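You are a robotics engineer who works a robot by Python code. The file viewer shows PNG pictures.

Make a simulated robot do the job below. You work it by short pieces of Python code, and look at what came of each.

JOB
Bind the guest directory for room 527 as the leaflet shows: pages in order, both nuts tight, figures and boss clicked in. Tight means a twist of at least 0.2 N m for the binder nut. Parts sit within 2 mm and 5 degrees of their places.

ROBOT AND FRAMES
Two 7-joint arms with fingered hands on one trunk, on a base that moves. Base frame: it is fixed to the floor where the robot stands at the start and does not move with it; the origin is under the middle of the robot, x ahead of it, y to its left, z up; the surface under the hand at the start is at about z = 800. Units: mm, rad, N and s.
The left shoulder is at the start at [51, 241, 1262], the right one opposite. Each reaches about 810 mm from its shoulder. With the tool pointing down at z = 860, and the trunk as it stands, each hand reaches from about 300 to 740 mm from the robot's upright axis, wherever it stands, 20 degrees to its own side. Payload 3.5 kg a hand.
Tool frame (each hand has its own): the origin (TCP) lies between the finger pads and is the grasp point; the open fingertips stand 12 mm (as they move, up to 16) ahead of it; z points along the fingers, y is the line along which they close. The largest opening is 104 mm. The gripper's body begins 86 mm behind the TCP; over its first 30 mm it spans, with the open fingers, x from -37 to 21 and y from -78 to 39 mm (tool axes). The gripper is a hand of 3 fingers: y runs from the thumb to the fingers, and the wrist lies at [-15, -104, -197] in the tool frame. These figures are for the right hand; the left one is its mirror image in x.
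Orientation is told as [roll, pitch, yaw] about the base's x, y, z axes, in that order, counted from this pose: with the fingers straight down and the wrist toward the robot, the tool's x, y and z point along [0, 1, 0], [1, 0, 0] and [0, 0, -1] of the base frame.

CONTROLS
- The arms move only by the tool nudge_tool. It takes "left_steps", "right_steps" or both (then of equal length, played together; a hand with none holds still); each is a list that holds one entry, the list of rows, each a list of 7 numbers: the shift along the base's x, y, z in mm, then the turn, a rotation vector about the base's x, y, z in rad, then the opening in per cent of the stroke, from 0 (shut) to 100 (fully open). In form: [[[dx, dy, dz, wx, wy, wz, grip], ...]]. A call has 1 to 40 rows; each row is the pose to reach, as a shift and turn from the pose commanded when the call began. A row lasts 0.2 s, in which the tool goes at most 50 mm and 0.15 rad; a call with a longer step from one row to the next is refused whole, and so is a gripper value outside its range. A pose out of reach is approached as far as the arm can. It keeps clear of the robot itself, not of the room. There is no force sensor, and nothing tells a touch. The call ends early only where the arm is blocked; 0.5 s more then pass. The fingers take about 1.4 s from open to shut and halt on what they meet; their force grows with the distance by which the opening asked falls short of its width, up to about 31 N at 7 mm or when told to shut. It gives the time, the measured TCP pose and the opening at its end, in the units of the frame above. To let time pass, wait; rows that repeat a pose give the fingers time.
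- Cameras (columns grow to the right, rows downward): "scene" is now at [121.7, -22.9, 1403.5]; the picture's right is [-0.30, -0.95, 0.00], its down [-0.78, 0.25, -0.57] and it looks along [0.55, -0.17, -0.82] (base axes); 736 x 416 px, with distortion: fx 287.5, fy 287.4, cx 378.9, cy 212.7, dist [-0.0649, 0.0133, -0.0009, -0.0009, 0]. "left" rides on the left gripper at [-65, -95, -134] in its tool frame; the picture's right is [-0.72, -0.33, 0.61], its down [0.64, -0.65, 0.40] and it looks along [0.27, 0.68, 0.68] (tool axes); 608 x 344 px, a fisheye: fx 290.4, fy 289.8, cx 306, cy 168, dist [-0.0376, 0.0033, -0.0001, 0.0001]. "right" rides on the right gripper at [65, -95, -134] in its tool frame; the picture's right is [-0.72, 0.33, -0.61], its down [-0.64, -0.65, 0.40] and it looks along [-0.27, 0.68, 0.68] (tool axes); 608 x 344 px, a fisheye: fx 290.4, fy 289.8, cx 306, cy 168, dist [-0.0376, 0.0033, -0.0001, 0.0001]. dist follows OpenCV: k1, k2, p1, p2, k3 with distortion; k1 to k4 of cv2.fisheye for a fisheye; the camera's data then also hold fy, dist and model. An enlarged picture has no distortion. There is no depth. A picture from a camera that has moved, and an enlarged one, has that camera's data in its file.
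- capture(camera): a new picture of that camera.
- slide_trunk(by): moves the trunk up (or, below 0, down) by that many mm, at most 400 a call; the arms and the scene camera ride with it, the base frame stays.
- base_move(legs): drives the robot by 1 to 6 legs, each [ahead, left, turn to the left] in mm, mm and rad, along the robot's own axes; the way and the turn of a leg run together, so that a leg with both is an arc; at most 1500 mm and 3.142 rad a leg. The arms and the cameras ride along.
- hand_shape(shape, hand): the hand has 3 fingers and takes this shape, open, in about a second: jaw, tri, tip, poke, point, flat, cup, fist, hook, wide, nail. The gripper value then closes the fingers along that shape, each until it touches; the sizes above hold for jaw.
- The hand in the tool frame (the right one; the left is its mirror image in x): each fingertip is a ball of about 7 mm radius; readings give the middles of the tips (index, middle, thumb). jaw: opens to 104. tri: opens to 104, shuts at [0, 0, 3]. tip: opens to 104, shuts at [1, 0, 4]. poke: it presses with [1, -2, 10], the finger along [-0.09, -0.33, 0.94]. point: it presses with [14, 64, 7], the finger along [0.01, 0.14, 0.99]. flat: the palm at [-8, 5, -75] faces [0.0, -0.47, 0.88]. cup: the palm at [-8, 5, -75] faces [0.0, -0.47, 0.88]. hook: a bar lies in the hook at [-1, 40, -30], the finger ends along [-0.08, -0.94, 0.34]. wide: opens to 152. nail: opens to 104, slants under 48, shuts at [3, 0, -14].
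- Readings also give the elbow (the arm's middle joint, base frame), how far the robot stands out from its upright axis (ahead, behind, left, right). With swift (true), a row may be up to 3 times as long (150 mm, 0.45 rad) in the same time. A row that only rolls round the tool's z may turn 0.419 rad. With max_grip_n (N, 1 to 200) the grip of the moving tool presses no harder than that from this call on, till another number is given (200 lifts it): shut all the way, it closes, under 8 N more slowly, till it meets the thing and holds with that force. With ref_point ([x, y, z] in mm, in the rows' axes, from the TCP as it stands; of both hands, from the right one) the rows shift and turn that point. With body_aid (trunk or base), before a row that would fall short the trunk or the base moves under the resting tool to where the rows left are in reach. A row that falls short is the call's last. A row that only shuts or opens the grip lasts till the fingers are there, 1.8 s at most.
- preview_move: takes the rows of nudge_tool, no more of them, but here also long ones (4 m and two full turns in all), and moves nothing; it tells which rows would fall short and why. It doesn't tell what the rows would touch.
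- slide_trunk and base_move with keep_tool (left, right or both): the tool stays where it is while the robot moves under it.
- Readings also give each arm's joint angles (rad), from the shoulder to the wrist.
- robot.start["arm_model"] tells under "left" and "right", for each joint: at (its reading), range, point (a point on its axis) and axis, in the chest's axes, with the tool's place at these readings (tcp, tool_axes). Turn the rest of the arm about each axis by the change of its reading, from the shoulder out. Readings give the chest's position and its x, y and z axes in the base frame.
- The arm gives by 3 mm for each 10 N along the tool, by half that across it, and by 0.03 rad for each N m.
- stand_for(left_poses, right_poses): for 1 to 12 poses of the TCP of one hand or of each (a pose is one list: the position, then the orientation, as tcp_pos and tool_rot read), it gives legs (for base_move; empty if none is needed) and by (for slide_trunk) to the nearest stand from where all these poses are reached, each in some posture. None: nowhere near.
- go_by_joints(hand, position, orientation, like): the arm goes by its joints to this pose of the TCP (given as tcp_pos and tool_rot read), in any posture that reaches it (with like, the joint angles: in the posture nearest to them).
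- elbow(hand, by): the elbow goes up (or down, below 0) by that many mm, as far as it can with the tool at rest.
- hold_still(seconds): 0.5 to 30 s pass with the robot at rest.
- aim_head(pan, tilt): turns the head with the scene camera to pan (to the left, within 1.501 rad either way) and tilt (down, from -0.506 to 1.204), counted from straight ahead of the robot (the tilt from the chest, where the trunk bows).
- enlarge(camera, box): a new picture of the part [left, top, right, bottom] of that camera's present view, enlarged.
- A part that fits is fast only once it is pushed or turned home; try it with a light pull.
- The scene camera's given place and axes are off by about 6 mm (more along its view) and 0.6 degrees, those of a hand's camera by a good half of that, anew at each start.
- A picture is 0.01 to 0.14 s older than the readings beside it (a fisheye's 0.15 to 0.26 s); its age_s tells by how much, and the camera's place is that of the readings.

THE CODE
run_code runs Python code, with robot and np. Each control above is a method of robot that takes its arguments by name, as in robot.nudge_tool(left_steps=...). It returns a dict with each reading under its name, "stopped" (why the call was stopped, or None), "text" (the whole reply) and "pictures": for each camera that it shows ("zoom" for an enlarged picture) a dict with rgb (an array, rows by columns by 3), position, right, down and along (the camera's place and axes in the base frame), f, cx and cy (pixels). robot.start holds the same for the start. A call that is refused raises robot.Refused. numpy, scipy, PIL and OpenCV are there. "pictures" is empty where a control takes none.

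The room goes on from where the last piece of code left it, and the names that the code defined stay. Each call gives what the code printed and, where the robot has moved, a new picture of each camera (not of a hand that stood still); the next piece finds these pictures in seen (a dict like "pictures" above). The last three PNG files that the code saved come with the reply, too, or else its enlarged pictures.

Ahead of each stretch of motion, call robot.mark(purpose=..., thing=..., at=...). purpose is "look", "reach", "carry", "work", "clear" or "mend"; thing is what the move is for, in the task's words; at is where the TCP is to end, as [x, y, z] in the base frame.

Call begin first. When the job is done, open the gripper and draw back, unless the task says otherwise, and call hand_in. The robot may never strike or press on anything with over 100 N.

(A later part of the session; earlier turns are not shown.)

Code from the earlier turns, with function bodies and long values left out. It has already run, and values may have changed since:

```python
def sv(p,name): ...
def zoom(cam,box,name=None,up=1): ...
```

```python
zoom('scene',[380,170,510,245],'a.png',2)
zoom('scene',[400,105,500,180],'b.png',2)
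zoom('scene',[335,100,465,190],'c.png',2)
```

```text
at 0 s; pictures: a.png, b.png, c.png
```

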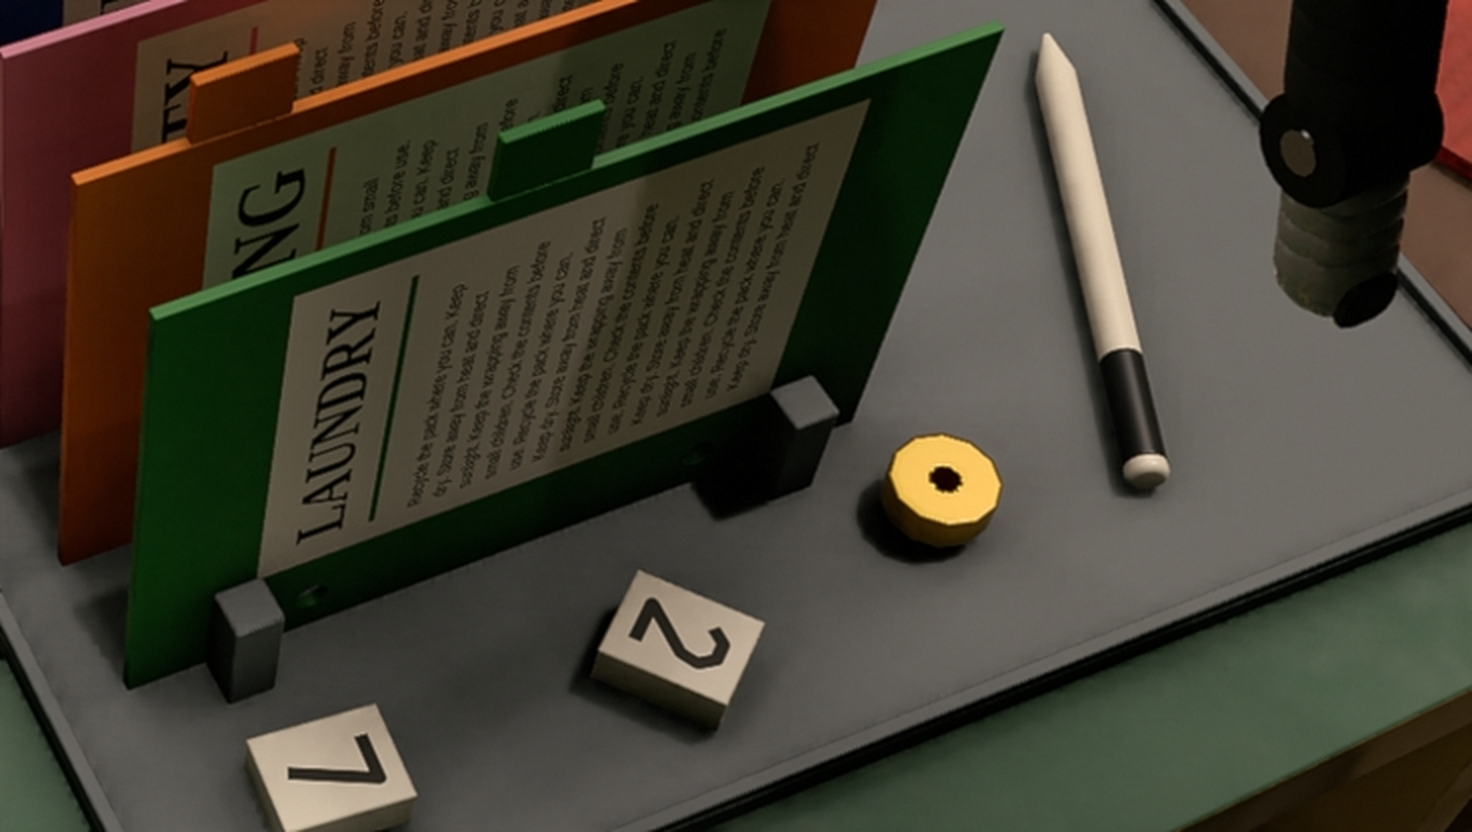

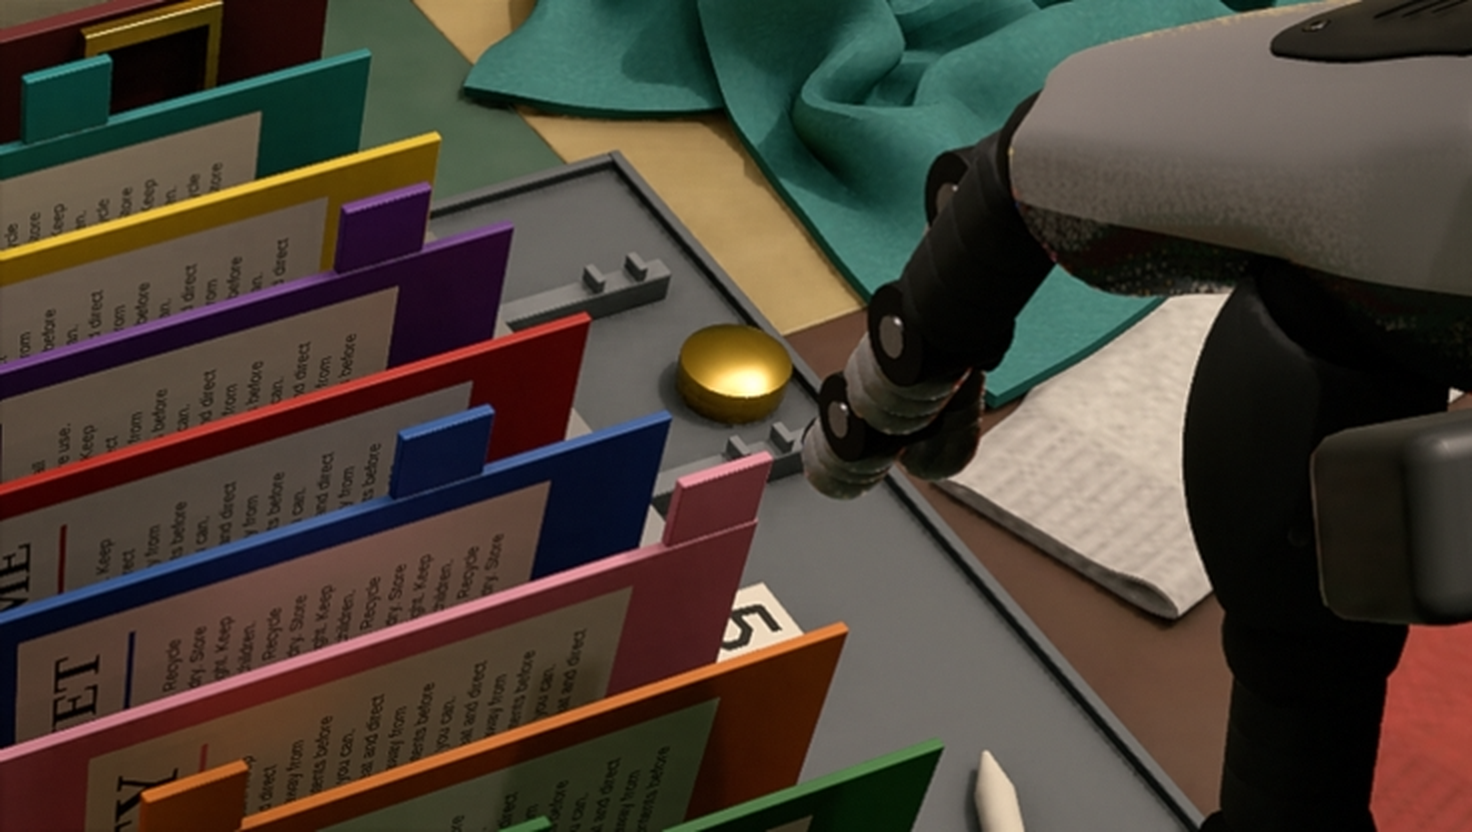

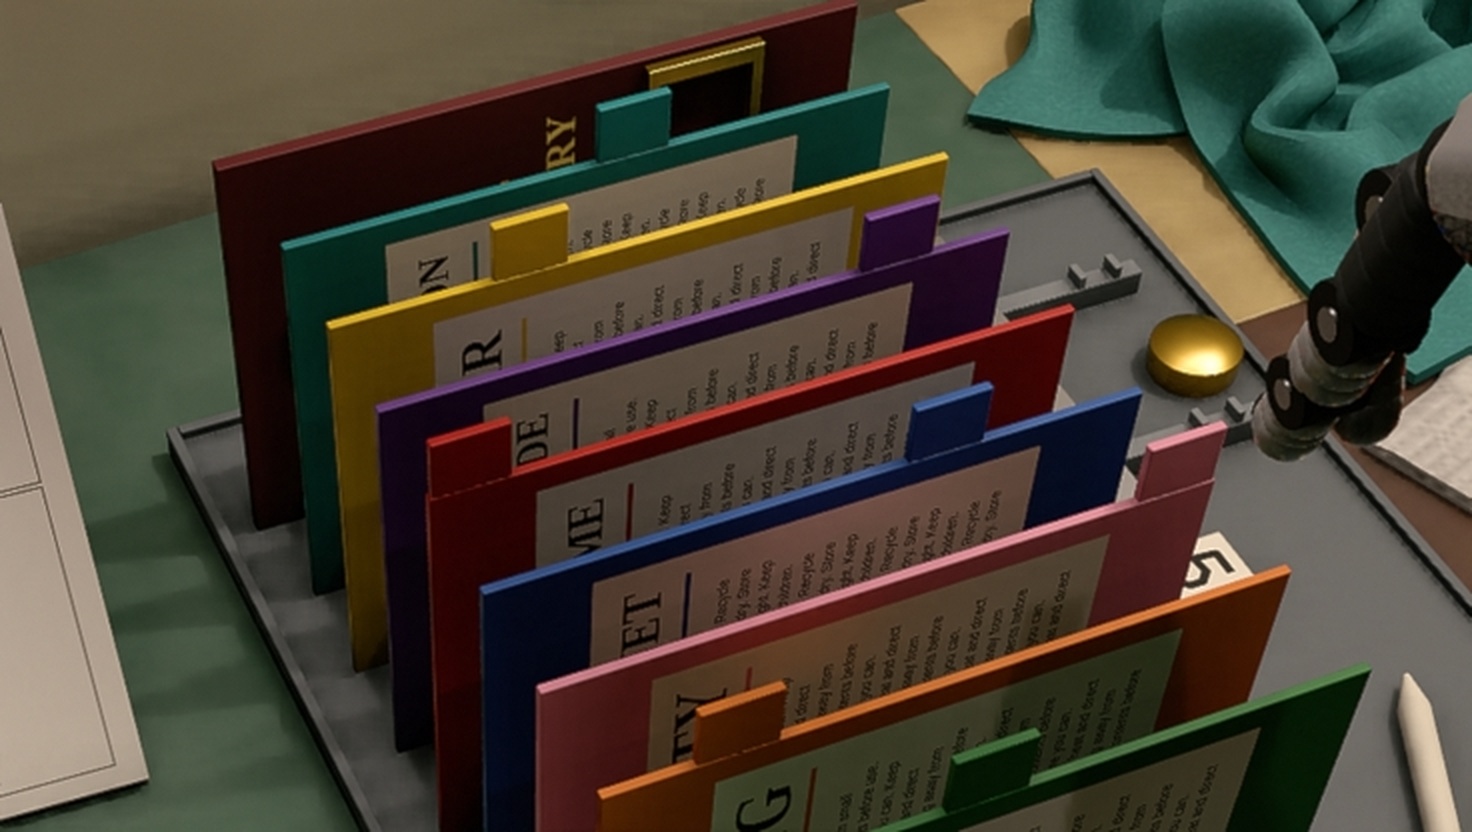

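```python
import cv2, pickle, os
from scipy.spatial.transform import Rotation as Rot
from scipy.optimize import least_squares
from PIL import ImageDraw
np.set_printoptions(precision=2,suppress=True,linewidth=160)
def camR(p): 
    M=np.array([p['right'],p['down'],p['along']],float).T
    U,_,Vt=np.linalg.svd(M); return U@Vt
def Kof(p): return np.array([[p['f'],0,p['cx']],[0,p.get('fy',p['f']),p['cy']],[0,0,1.]])
def nrm(p,uv):
    uv=np.array(uv,float).reshape(-1,1,2)
    m=p.get('model')
    if m=='fisheye': x=cv2.fisheye.undistortPoints(uv,Kof(p),np.array(p['dist'],float))
    elif m=='radial': x=cv2.undistortPointsIter(uv,Kof(p),np.array(p['dist'],float),None,None,(3,100,1e-9))
    else: x=(uv-[p['cx'],p['cy']])/p['f']
    x=x.reshape(-1,2); return np.c_[x,np.ones(len(x))]
def ray(p,uv):
    d=nrm(p,uv)@camR(p).T; d/=np.linalg.norm(d,axis=1)[:,None]
    return np.array(p['position'],float),d
def proj(p,P):
    P=np.array(P,float).reshape(-1,3); X=(P-p['position'])@camR(p)
    m=p.get('model')
    if m=='fisheye':
        r=np.hypot(X[:,0],X[:,1]); th=np.arctan2(r,X[:,2]); k=p['dist']
        td=th*(1+k[0]*th**2+k[1]*th**4+k[2]*th**6+k[3]*th**8); s=td/np.maximum(r,1e-9)
        return np.c_[p['f']*X[:,0]*s+p['cx'],p['fy']*X[:,1]*s+p['cy']]
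    if m=='radial':
        return cv2.projectPoints(X,np.zeros(3),np.zeros(3),Kof(p),np.array(p['dist'],float))[0].reshape(-1,2)
    return X[:,:2]/X[:,2:]*p['f']+[p['cx'],p['cy']]
def onz(p,uv,z):
    o,d=ray(p,uv); return o+d*((z-o[2])/d[:,2])[:,None]
def onplane(p,uv,P0,n):
    o,d=ray(p,uv); n=np.array(n,float); return o+d*(((np.array(P0)-o)@n)/(d@n))[:,None]
def tri(obs):
    A=np.zeros((3,3));b=np.zeros(3);L=[]
    for p,uv in obs:
        o,d=ray(p,uv); d=d[0]; M=np.eye(3)-np.outer(d,d); A+=M;b+=M@o;L.append((M,o))
    X=np.linalg.solve(A,b); return X,[round(float(np.linalg.norm(M@(X-o))),2) for M,o in L]
S0=robot.start['pictures']
Z={}
def zs(key,cam,box,up=1):
    Z[key]=zoom(cam,box,key+'.png',up); z=Z[key]; print(key,z['rgb'].shape,z['f'],z['cx'],z['cy'],z['along']); return z
zs('s_back','scene',[250,190,380,300],2)
zs('r_back','right',[10,25,160,165],2)
zs('l_back','left',[400,220,560,344],2)
```

```text
s_back (416, 736, 3) 1067.9 609.4 85.3 [ 0.55 -0.17 -0.82]
r_back (608, 608, 3) 285.0 611.1 611.1 [ 0.68 -0.27 -0.68]
l_back (608, 608, 3) 461.8 -157.8 -5.7 [ 0.68  0.27 -0.68]
at 0 s; pictures: s_back.png, r_back.png, l_back.png
```

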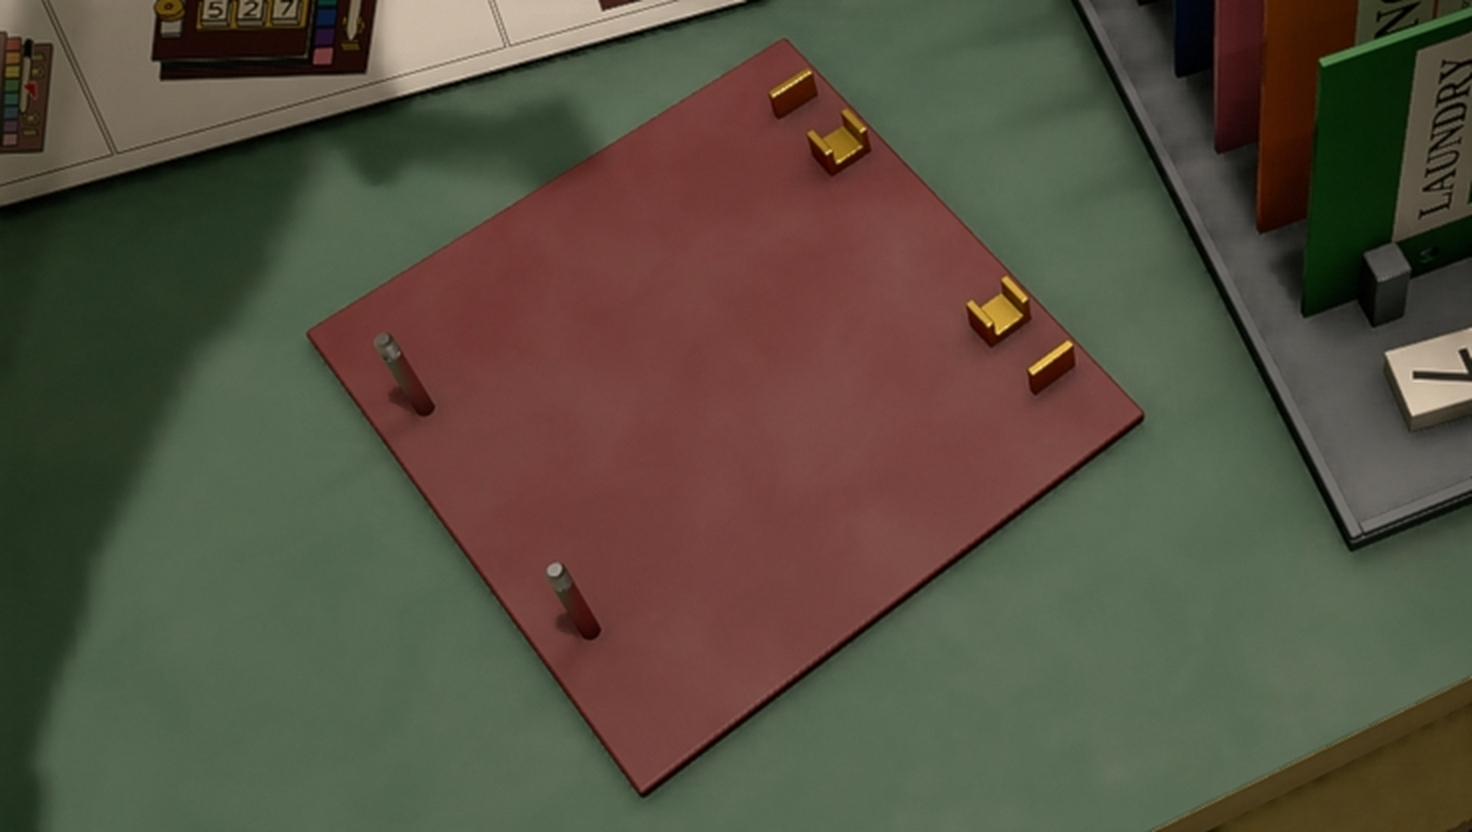

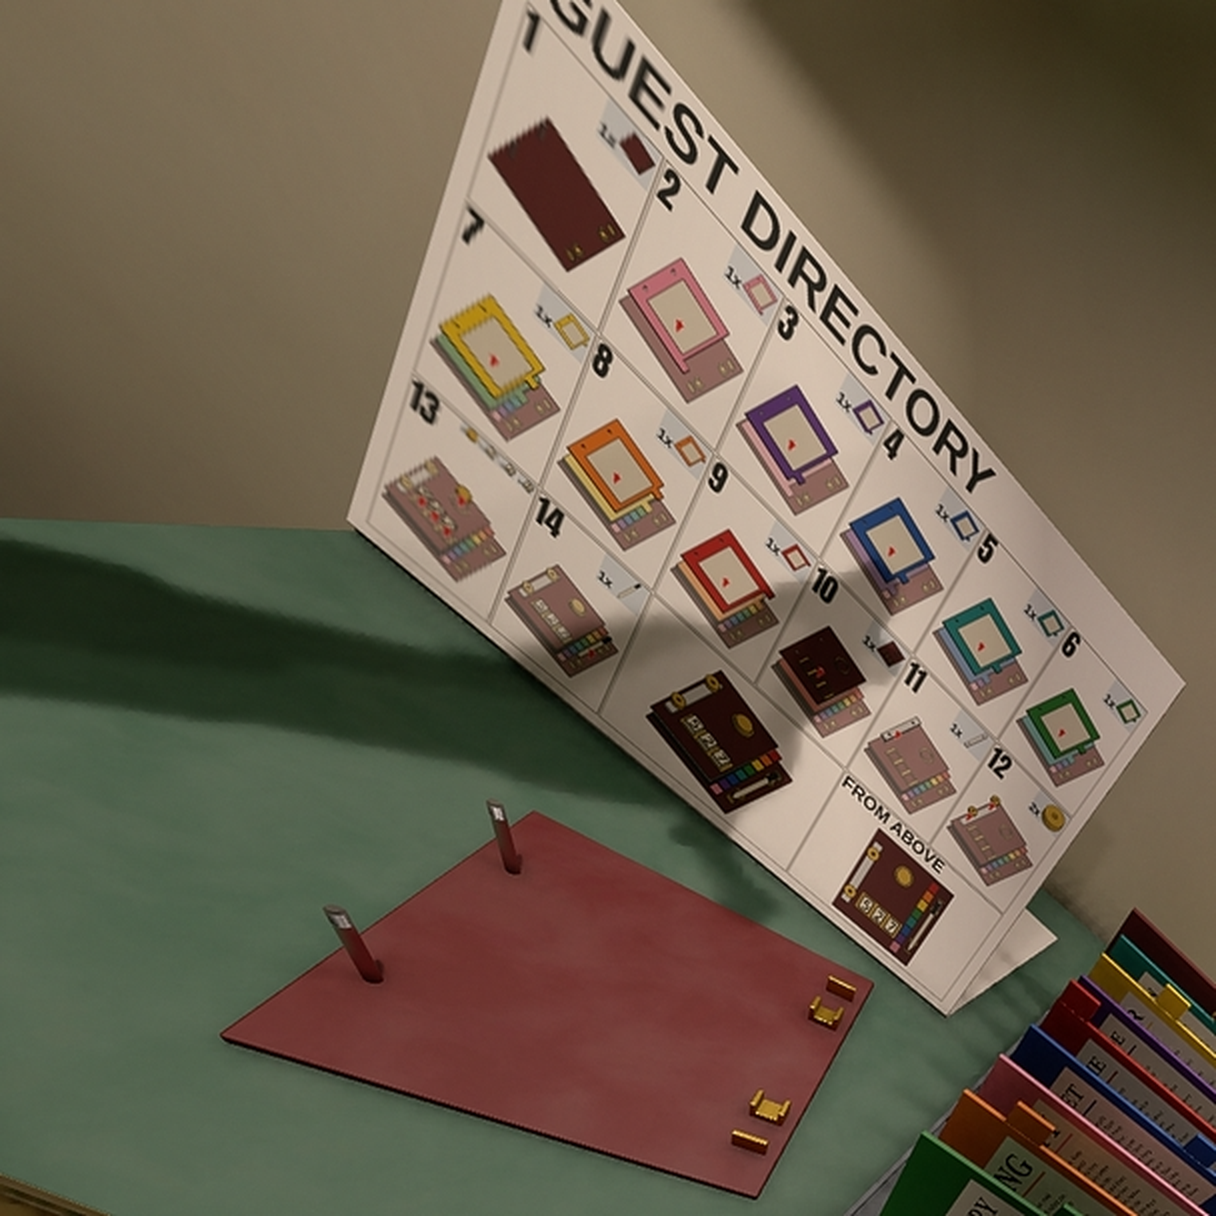

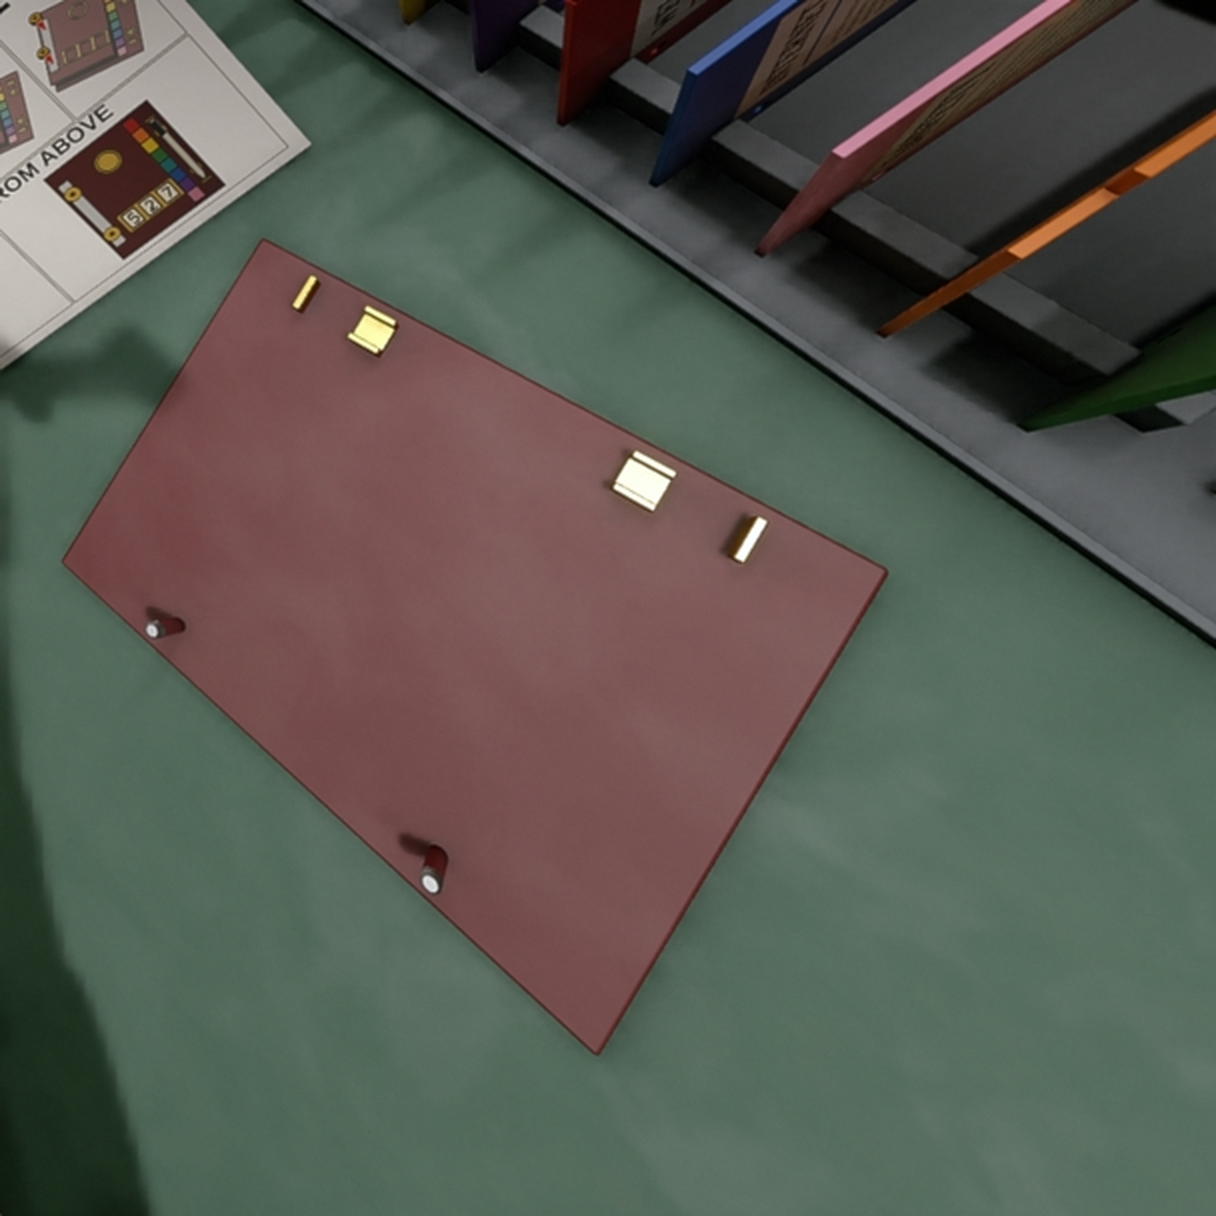

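```python
def u2(uv,up=2): return (np.array(uv,float)+0.5)/up-0.5
pts={'TL':[(308,333),(533,811),(63,561)],'TR':[(785,38),(873,984),(263,238)],'BR':[(1143,413),(756,1194),(887,571)],'BL':[(642,791),(221,1034),(597,1053)],
'postT':[(383,339),(494,803),(153,630)],'postB':[(556,570),(332,909),(431,884)],'baseT':[(426,409),(515,869),(178,625)],'baseB':[(591,631),(374,977),(436,855)]}
W={}
for k,v in pts.items():
    X,e=tri([(Z[c],u2(q)) for c,q in zip(['s_back','r_back','l_back'],v)]); W[k]=X; print(k,X,e)
for a,b in [('TL','TR'),('BL','BR'),('TL','BL'),('TR','BR'),('postT','postB')]:
    d=W[a]-W[b]; print(a,b,np.linalg.norm(d),np.degrees(np.arctan2(d[1],d[0])))
print(proj(S0['scene'],[W['postT'],W['postB']]),proj(S0['right'],[W['postT'],W['postB']]))
zs('a','scene',[260,235,320,280],2)
zs('b','right',[22,65,52,100],2)
zs('c','left',[490,300,525,335],2)
```

```text
TL [548.66 147.62 808.36] [3.64, 4.48, 2.85]
TR [621.96 -24.26 806.87] [4.97, 4.72, 3.28]
BR [ 436.69 -101.82  810.36] [4.13, 4.52, 3.07]
BL [364.18  68.83 810.23] [2.29, 3.51, 2.53]
postT [508.04 113.8  852.3 ] [3.32, 4.4, 2.79]
postB [416.45  75.05 853.15] [2.45, 3.65, 2.49]
baseT [508.15 113.95 810.04] [3.59, 5.44, 3.11]
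baseB [416.98  75.67 810.14] [2.51, 4.31, 2.84]
TL TR 186.8655453462567 113.09637029446392
BL BR 185.41593544259464 113.02071267840499
TL BL 200.60682864000742 23.126114592679563
TR BR 200.87774449031832 22.714174802887406
postT postB 99.4507201243357 22.93000844025522
[[268.63 234.17]
 [291.32 265.23]] [[66.34 32.26]
 [32.57 73.17]]
a (416, 736, 3) 2603.2 1180.9 -202.4 [ 0.55 -0.17 -0.82]
b (608, 608, 3) 1300.3 2305.1 950.3 [ 0.68 -0.27 -0.68]
c (608, 608, 3) 1711.5 -1426.8 -986.4 [ 0.68  0.27 -0.68]
at 0 s; pictures: a.png, b.png, c.png
```

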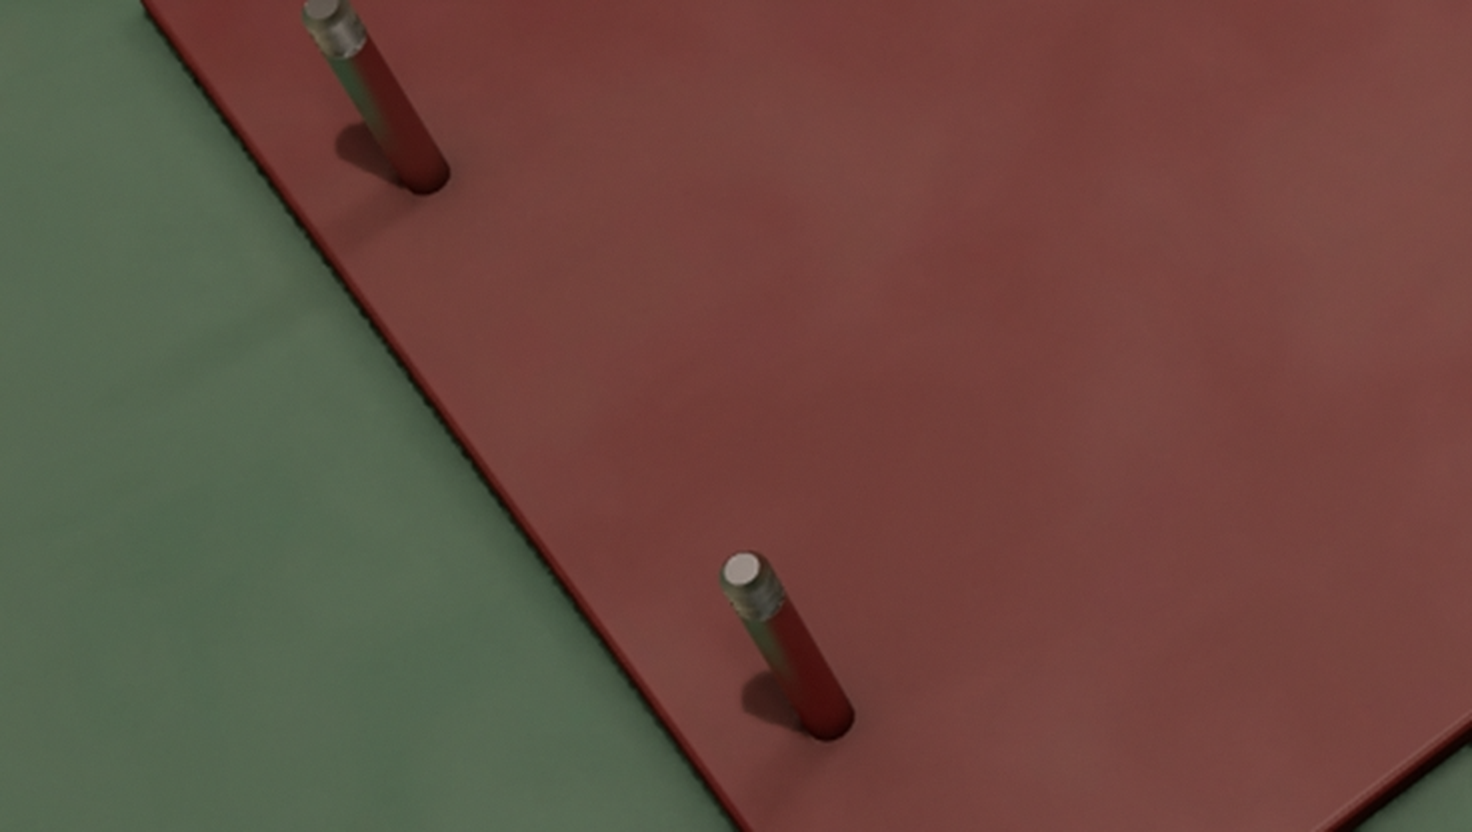

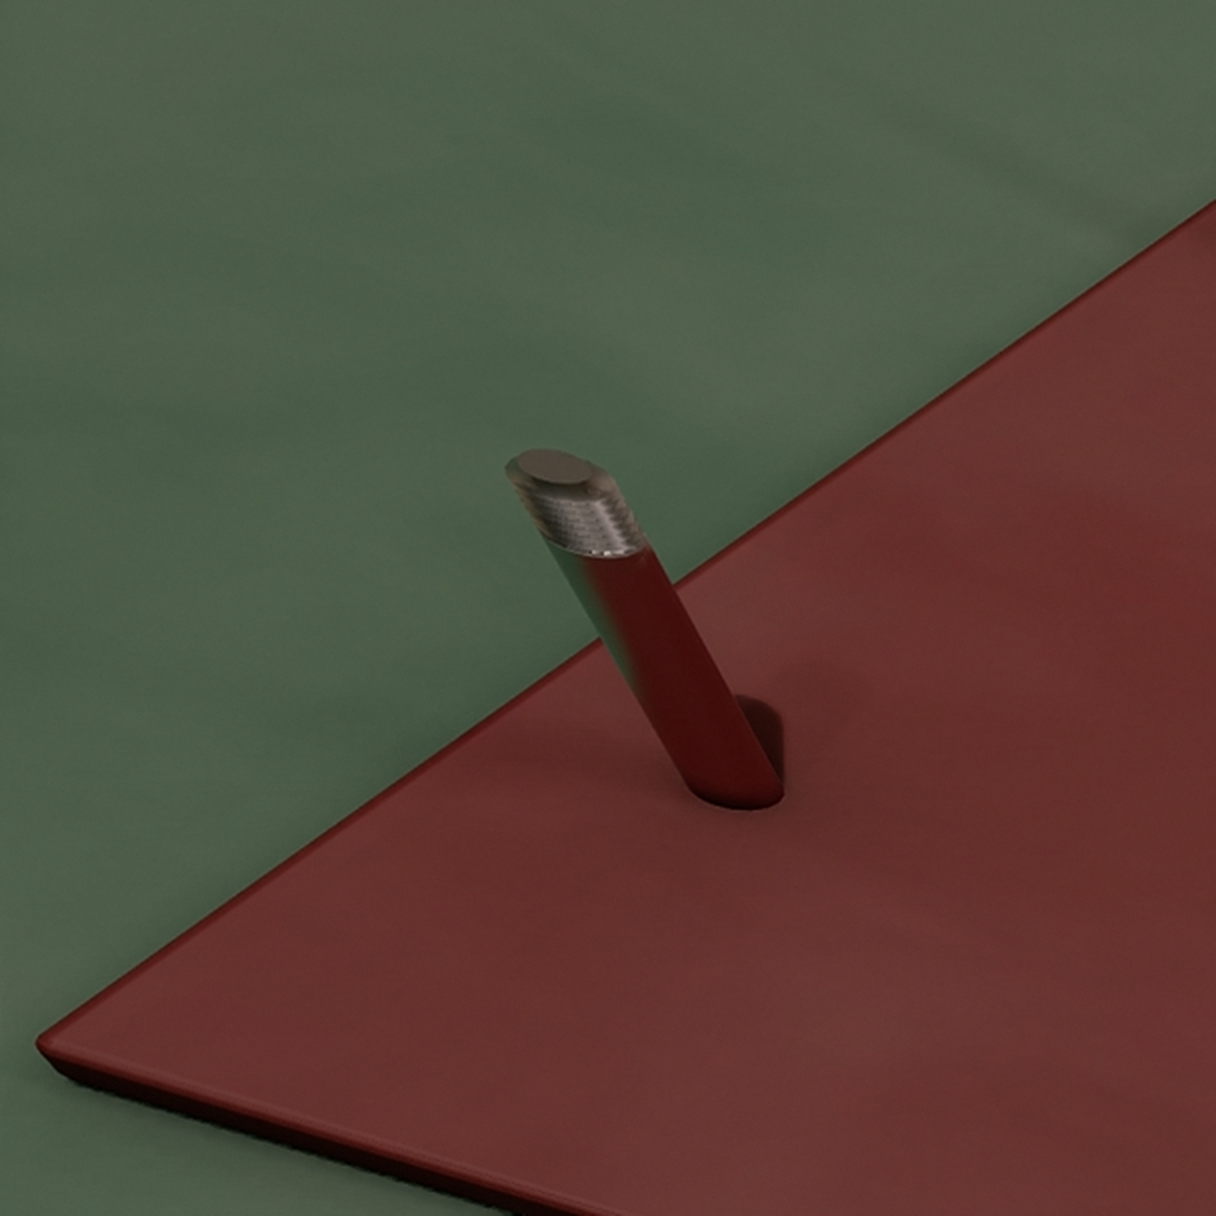

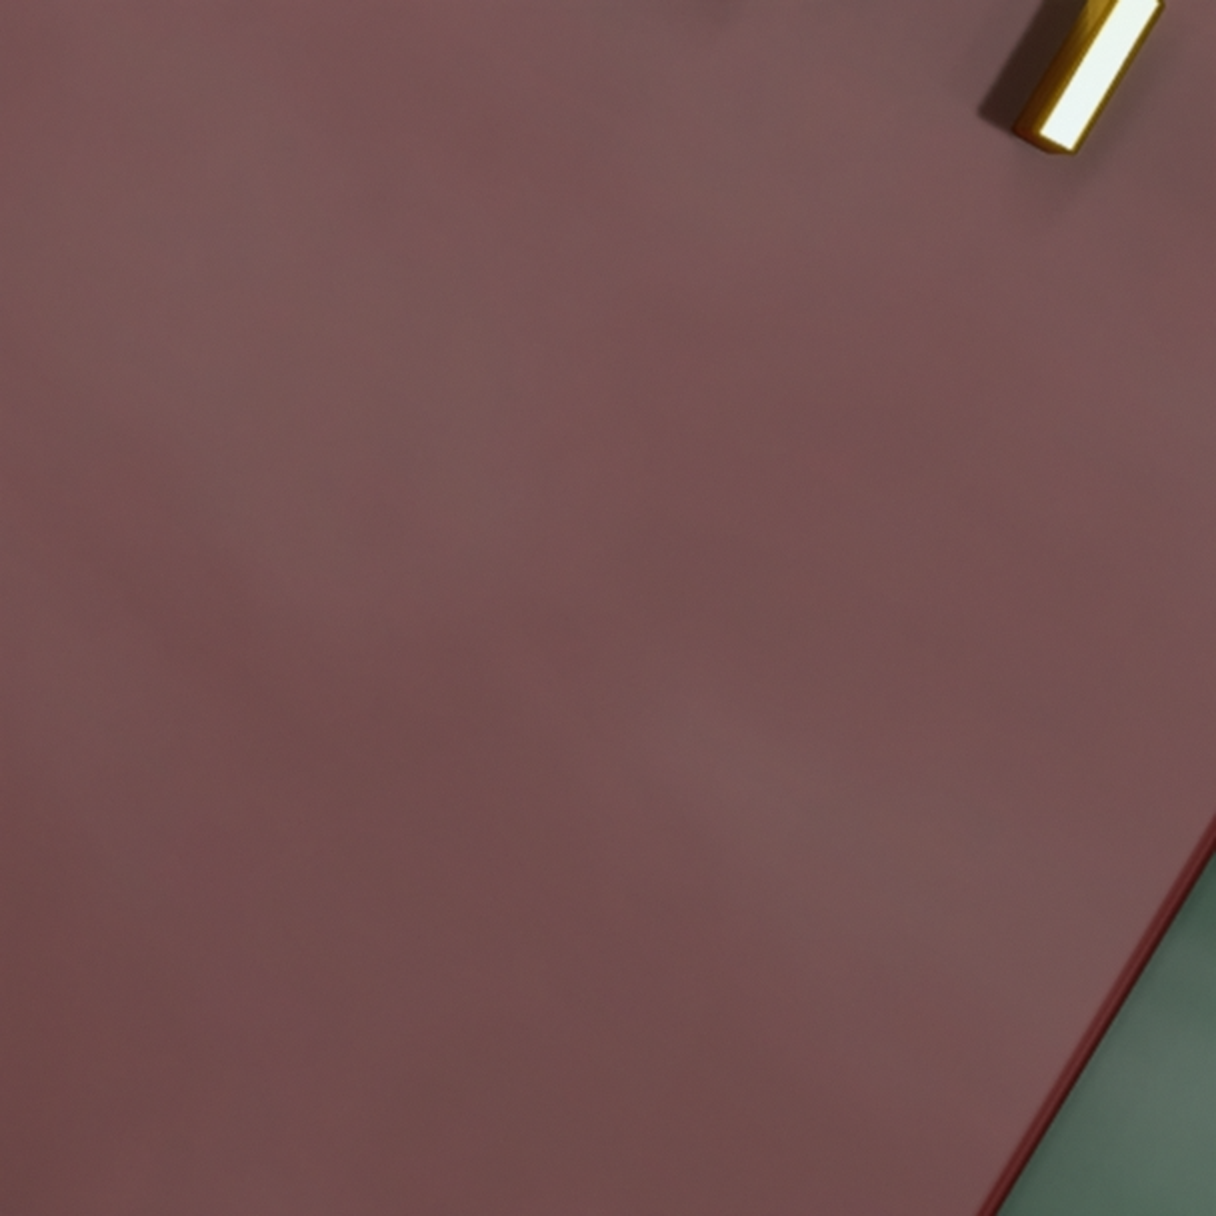

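```python
zs('s_rack','scene',[335,95,530,265],2)
zs('r_rack','right',[130,20,360,260],2)
zs('l_rack','left',[445,40,608,270],2)
```

```text
s_rack (416, 736, 3) 685.5 235.3 288.2 [ 0.55 -0.17 -0.82]
r_rack (608, 608, 3) 570.0 473.6 386.8 [ 0.68 -0.27 -0.68]
l_rack (608, 608, 3) 141.8 303.8 303.8 [ 0.68  0.27 -0.68]
at 0 s; pictures: s_rack.png, r_rack.png, l_rack.png
```

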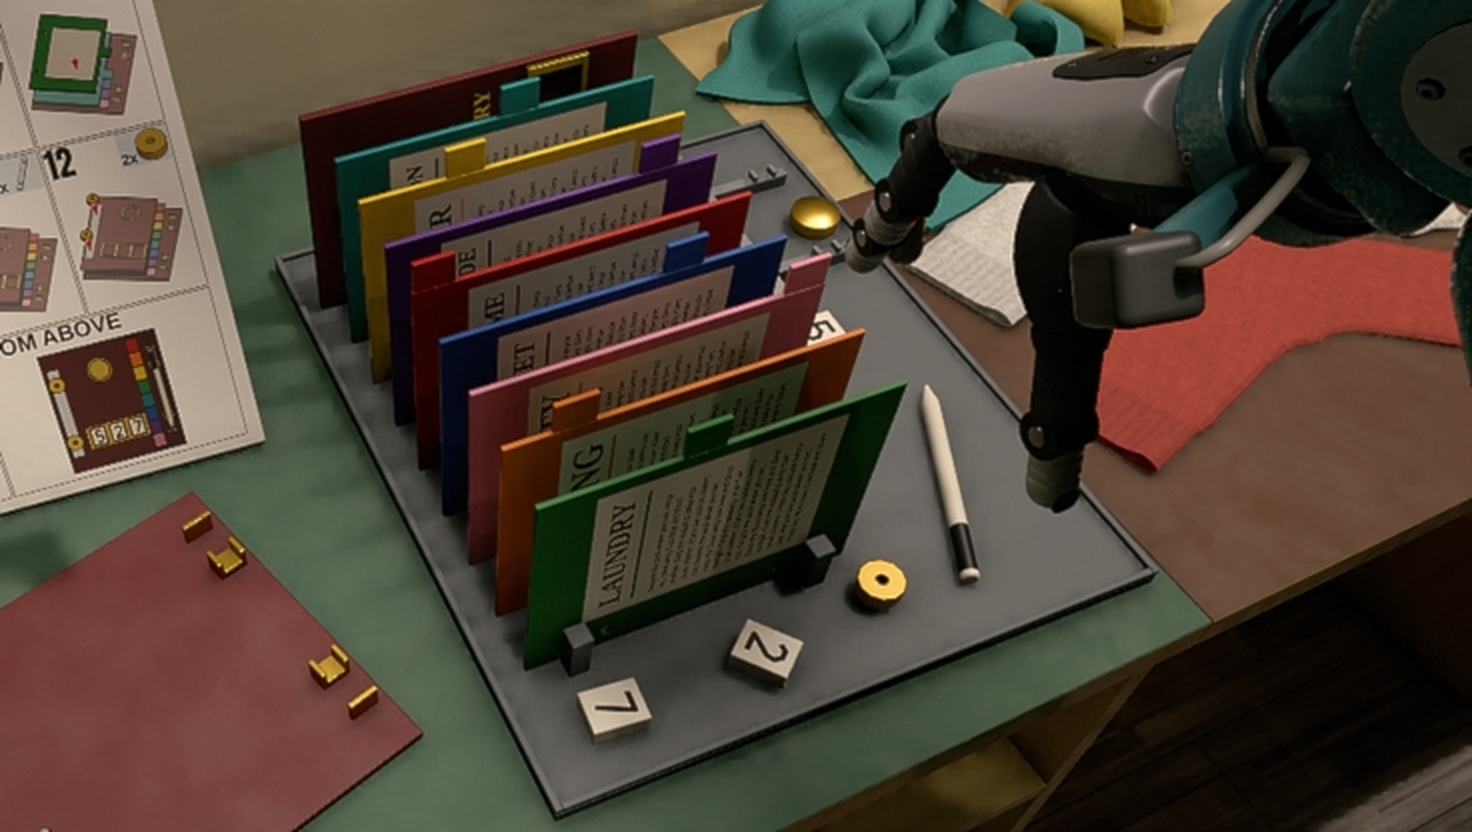

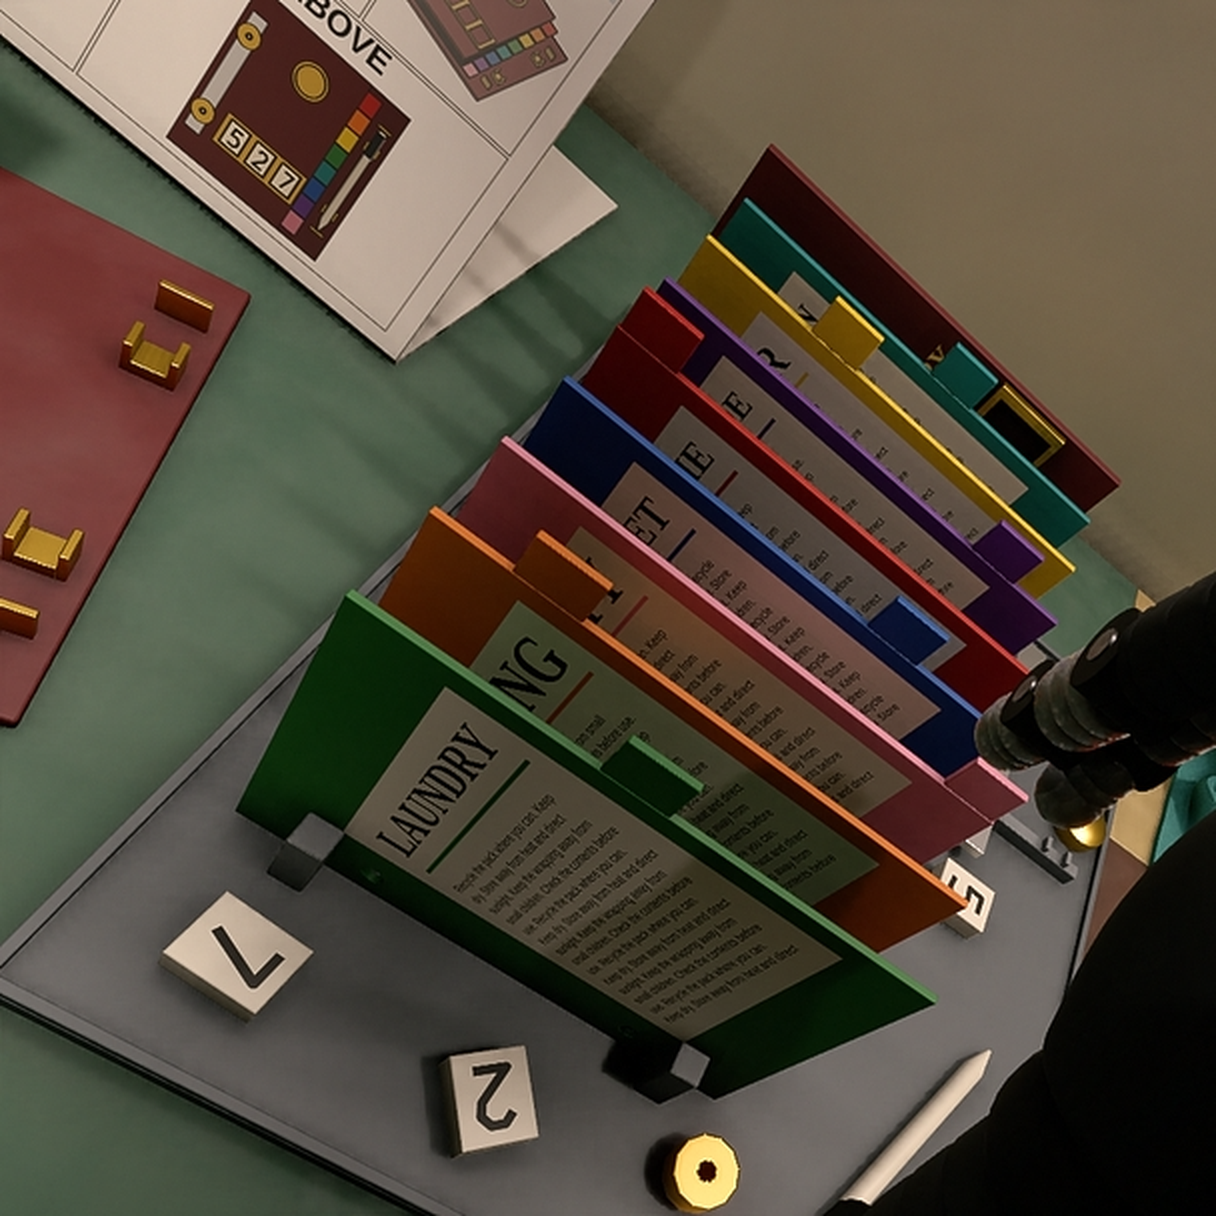

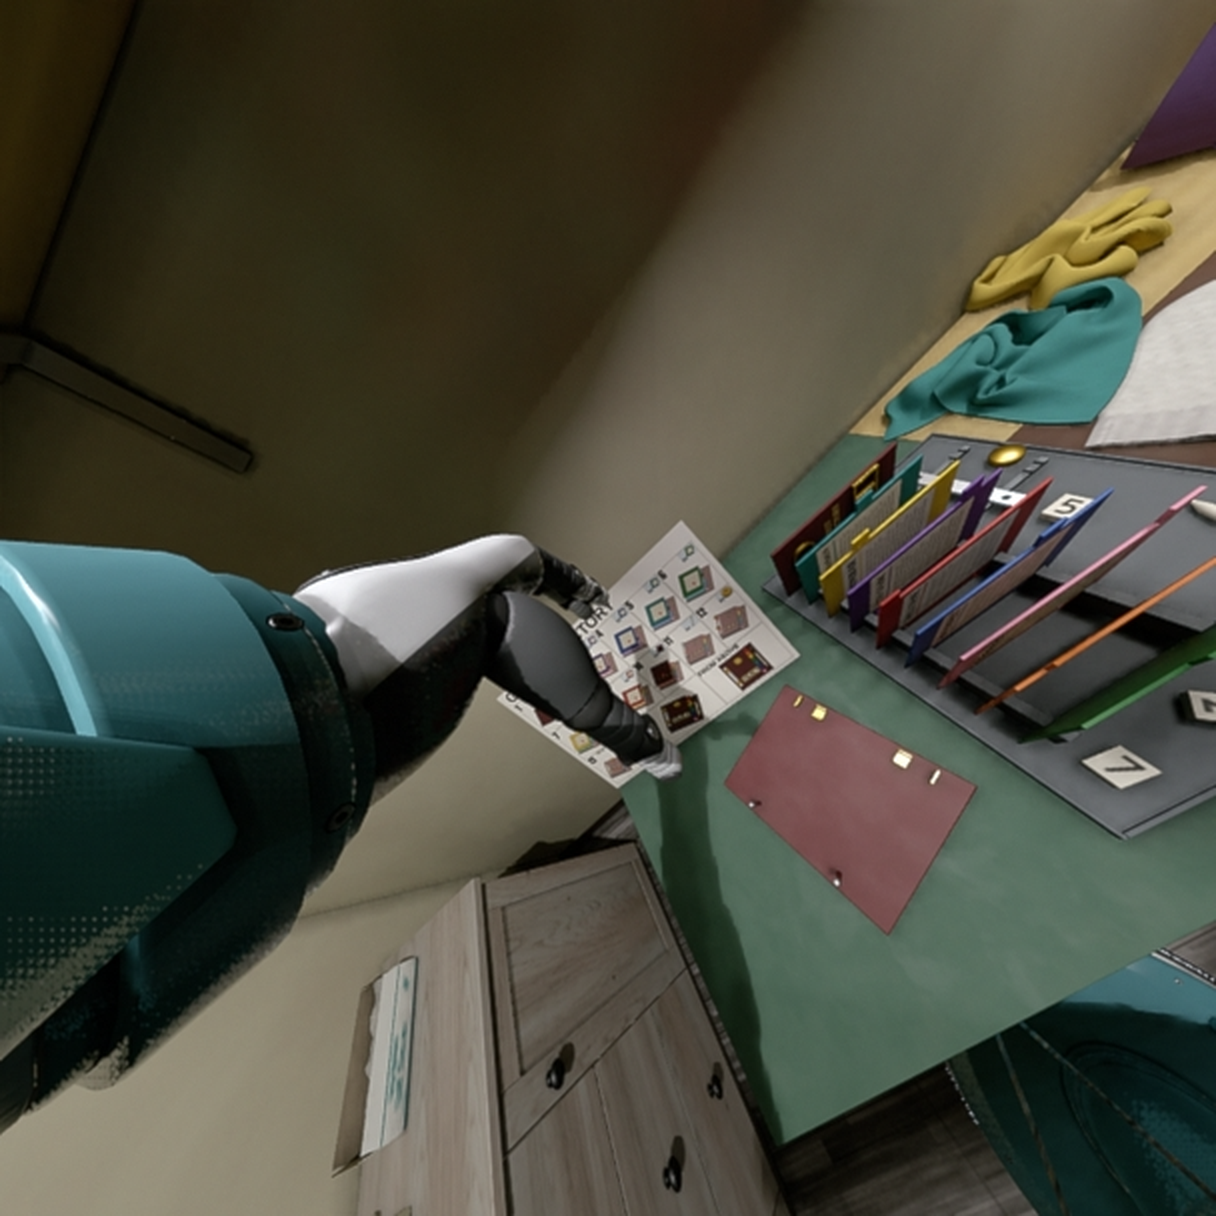

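```python
zs('l_rack','left',[445,40,570,190],2)
zs('l_rack2','left',[500,120,600,230],2)
zs('l_rack3','left',[515,45,590,115],2)
```

```text
l_rack (608, 608, 3) 583.0 -306.5 492.6 [ 0.68  0.27 -0.68]
l_rack2 (608, 608, 3) 602.4 -486.8 276.3 [ 0.68  0.27 -0.68]
l_rack3 (608, 608, 3) 646.9 -594.0 639.9 [ 0.68  0.27 -0.68]
at 0 s; pictures: l_rack.png, l_rack2.png, l_rack3.png
```

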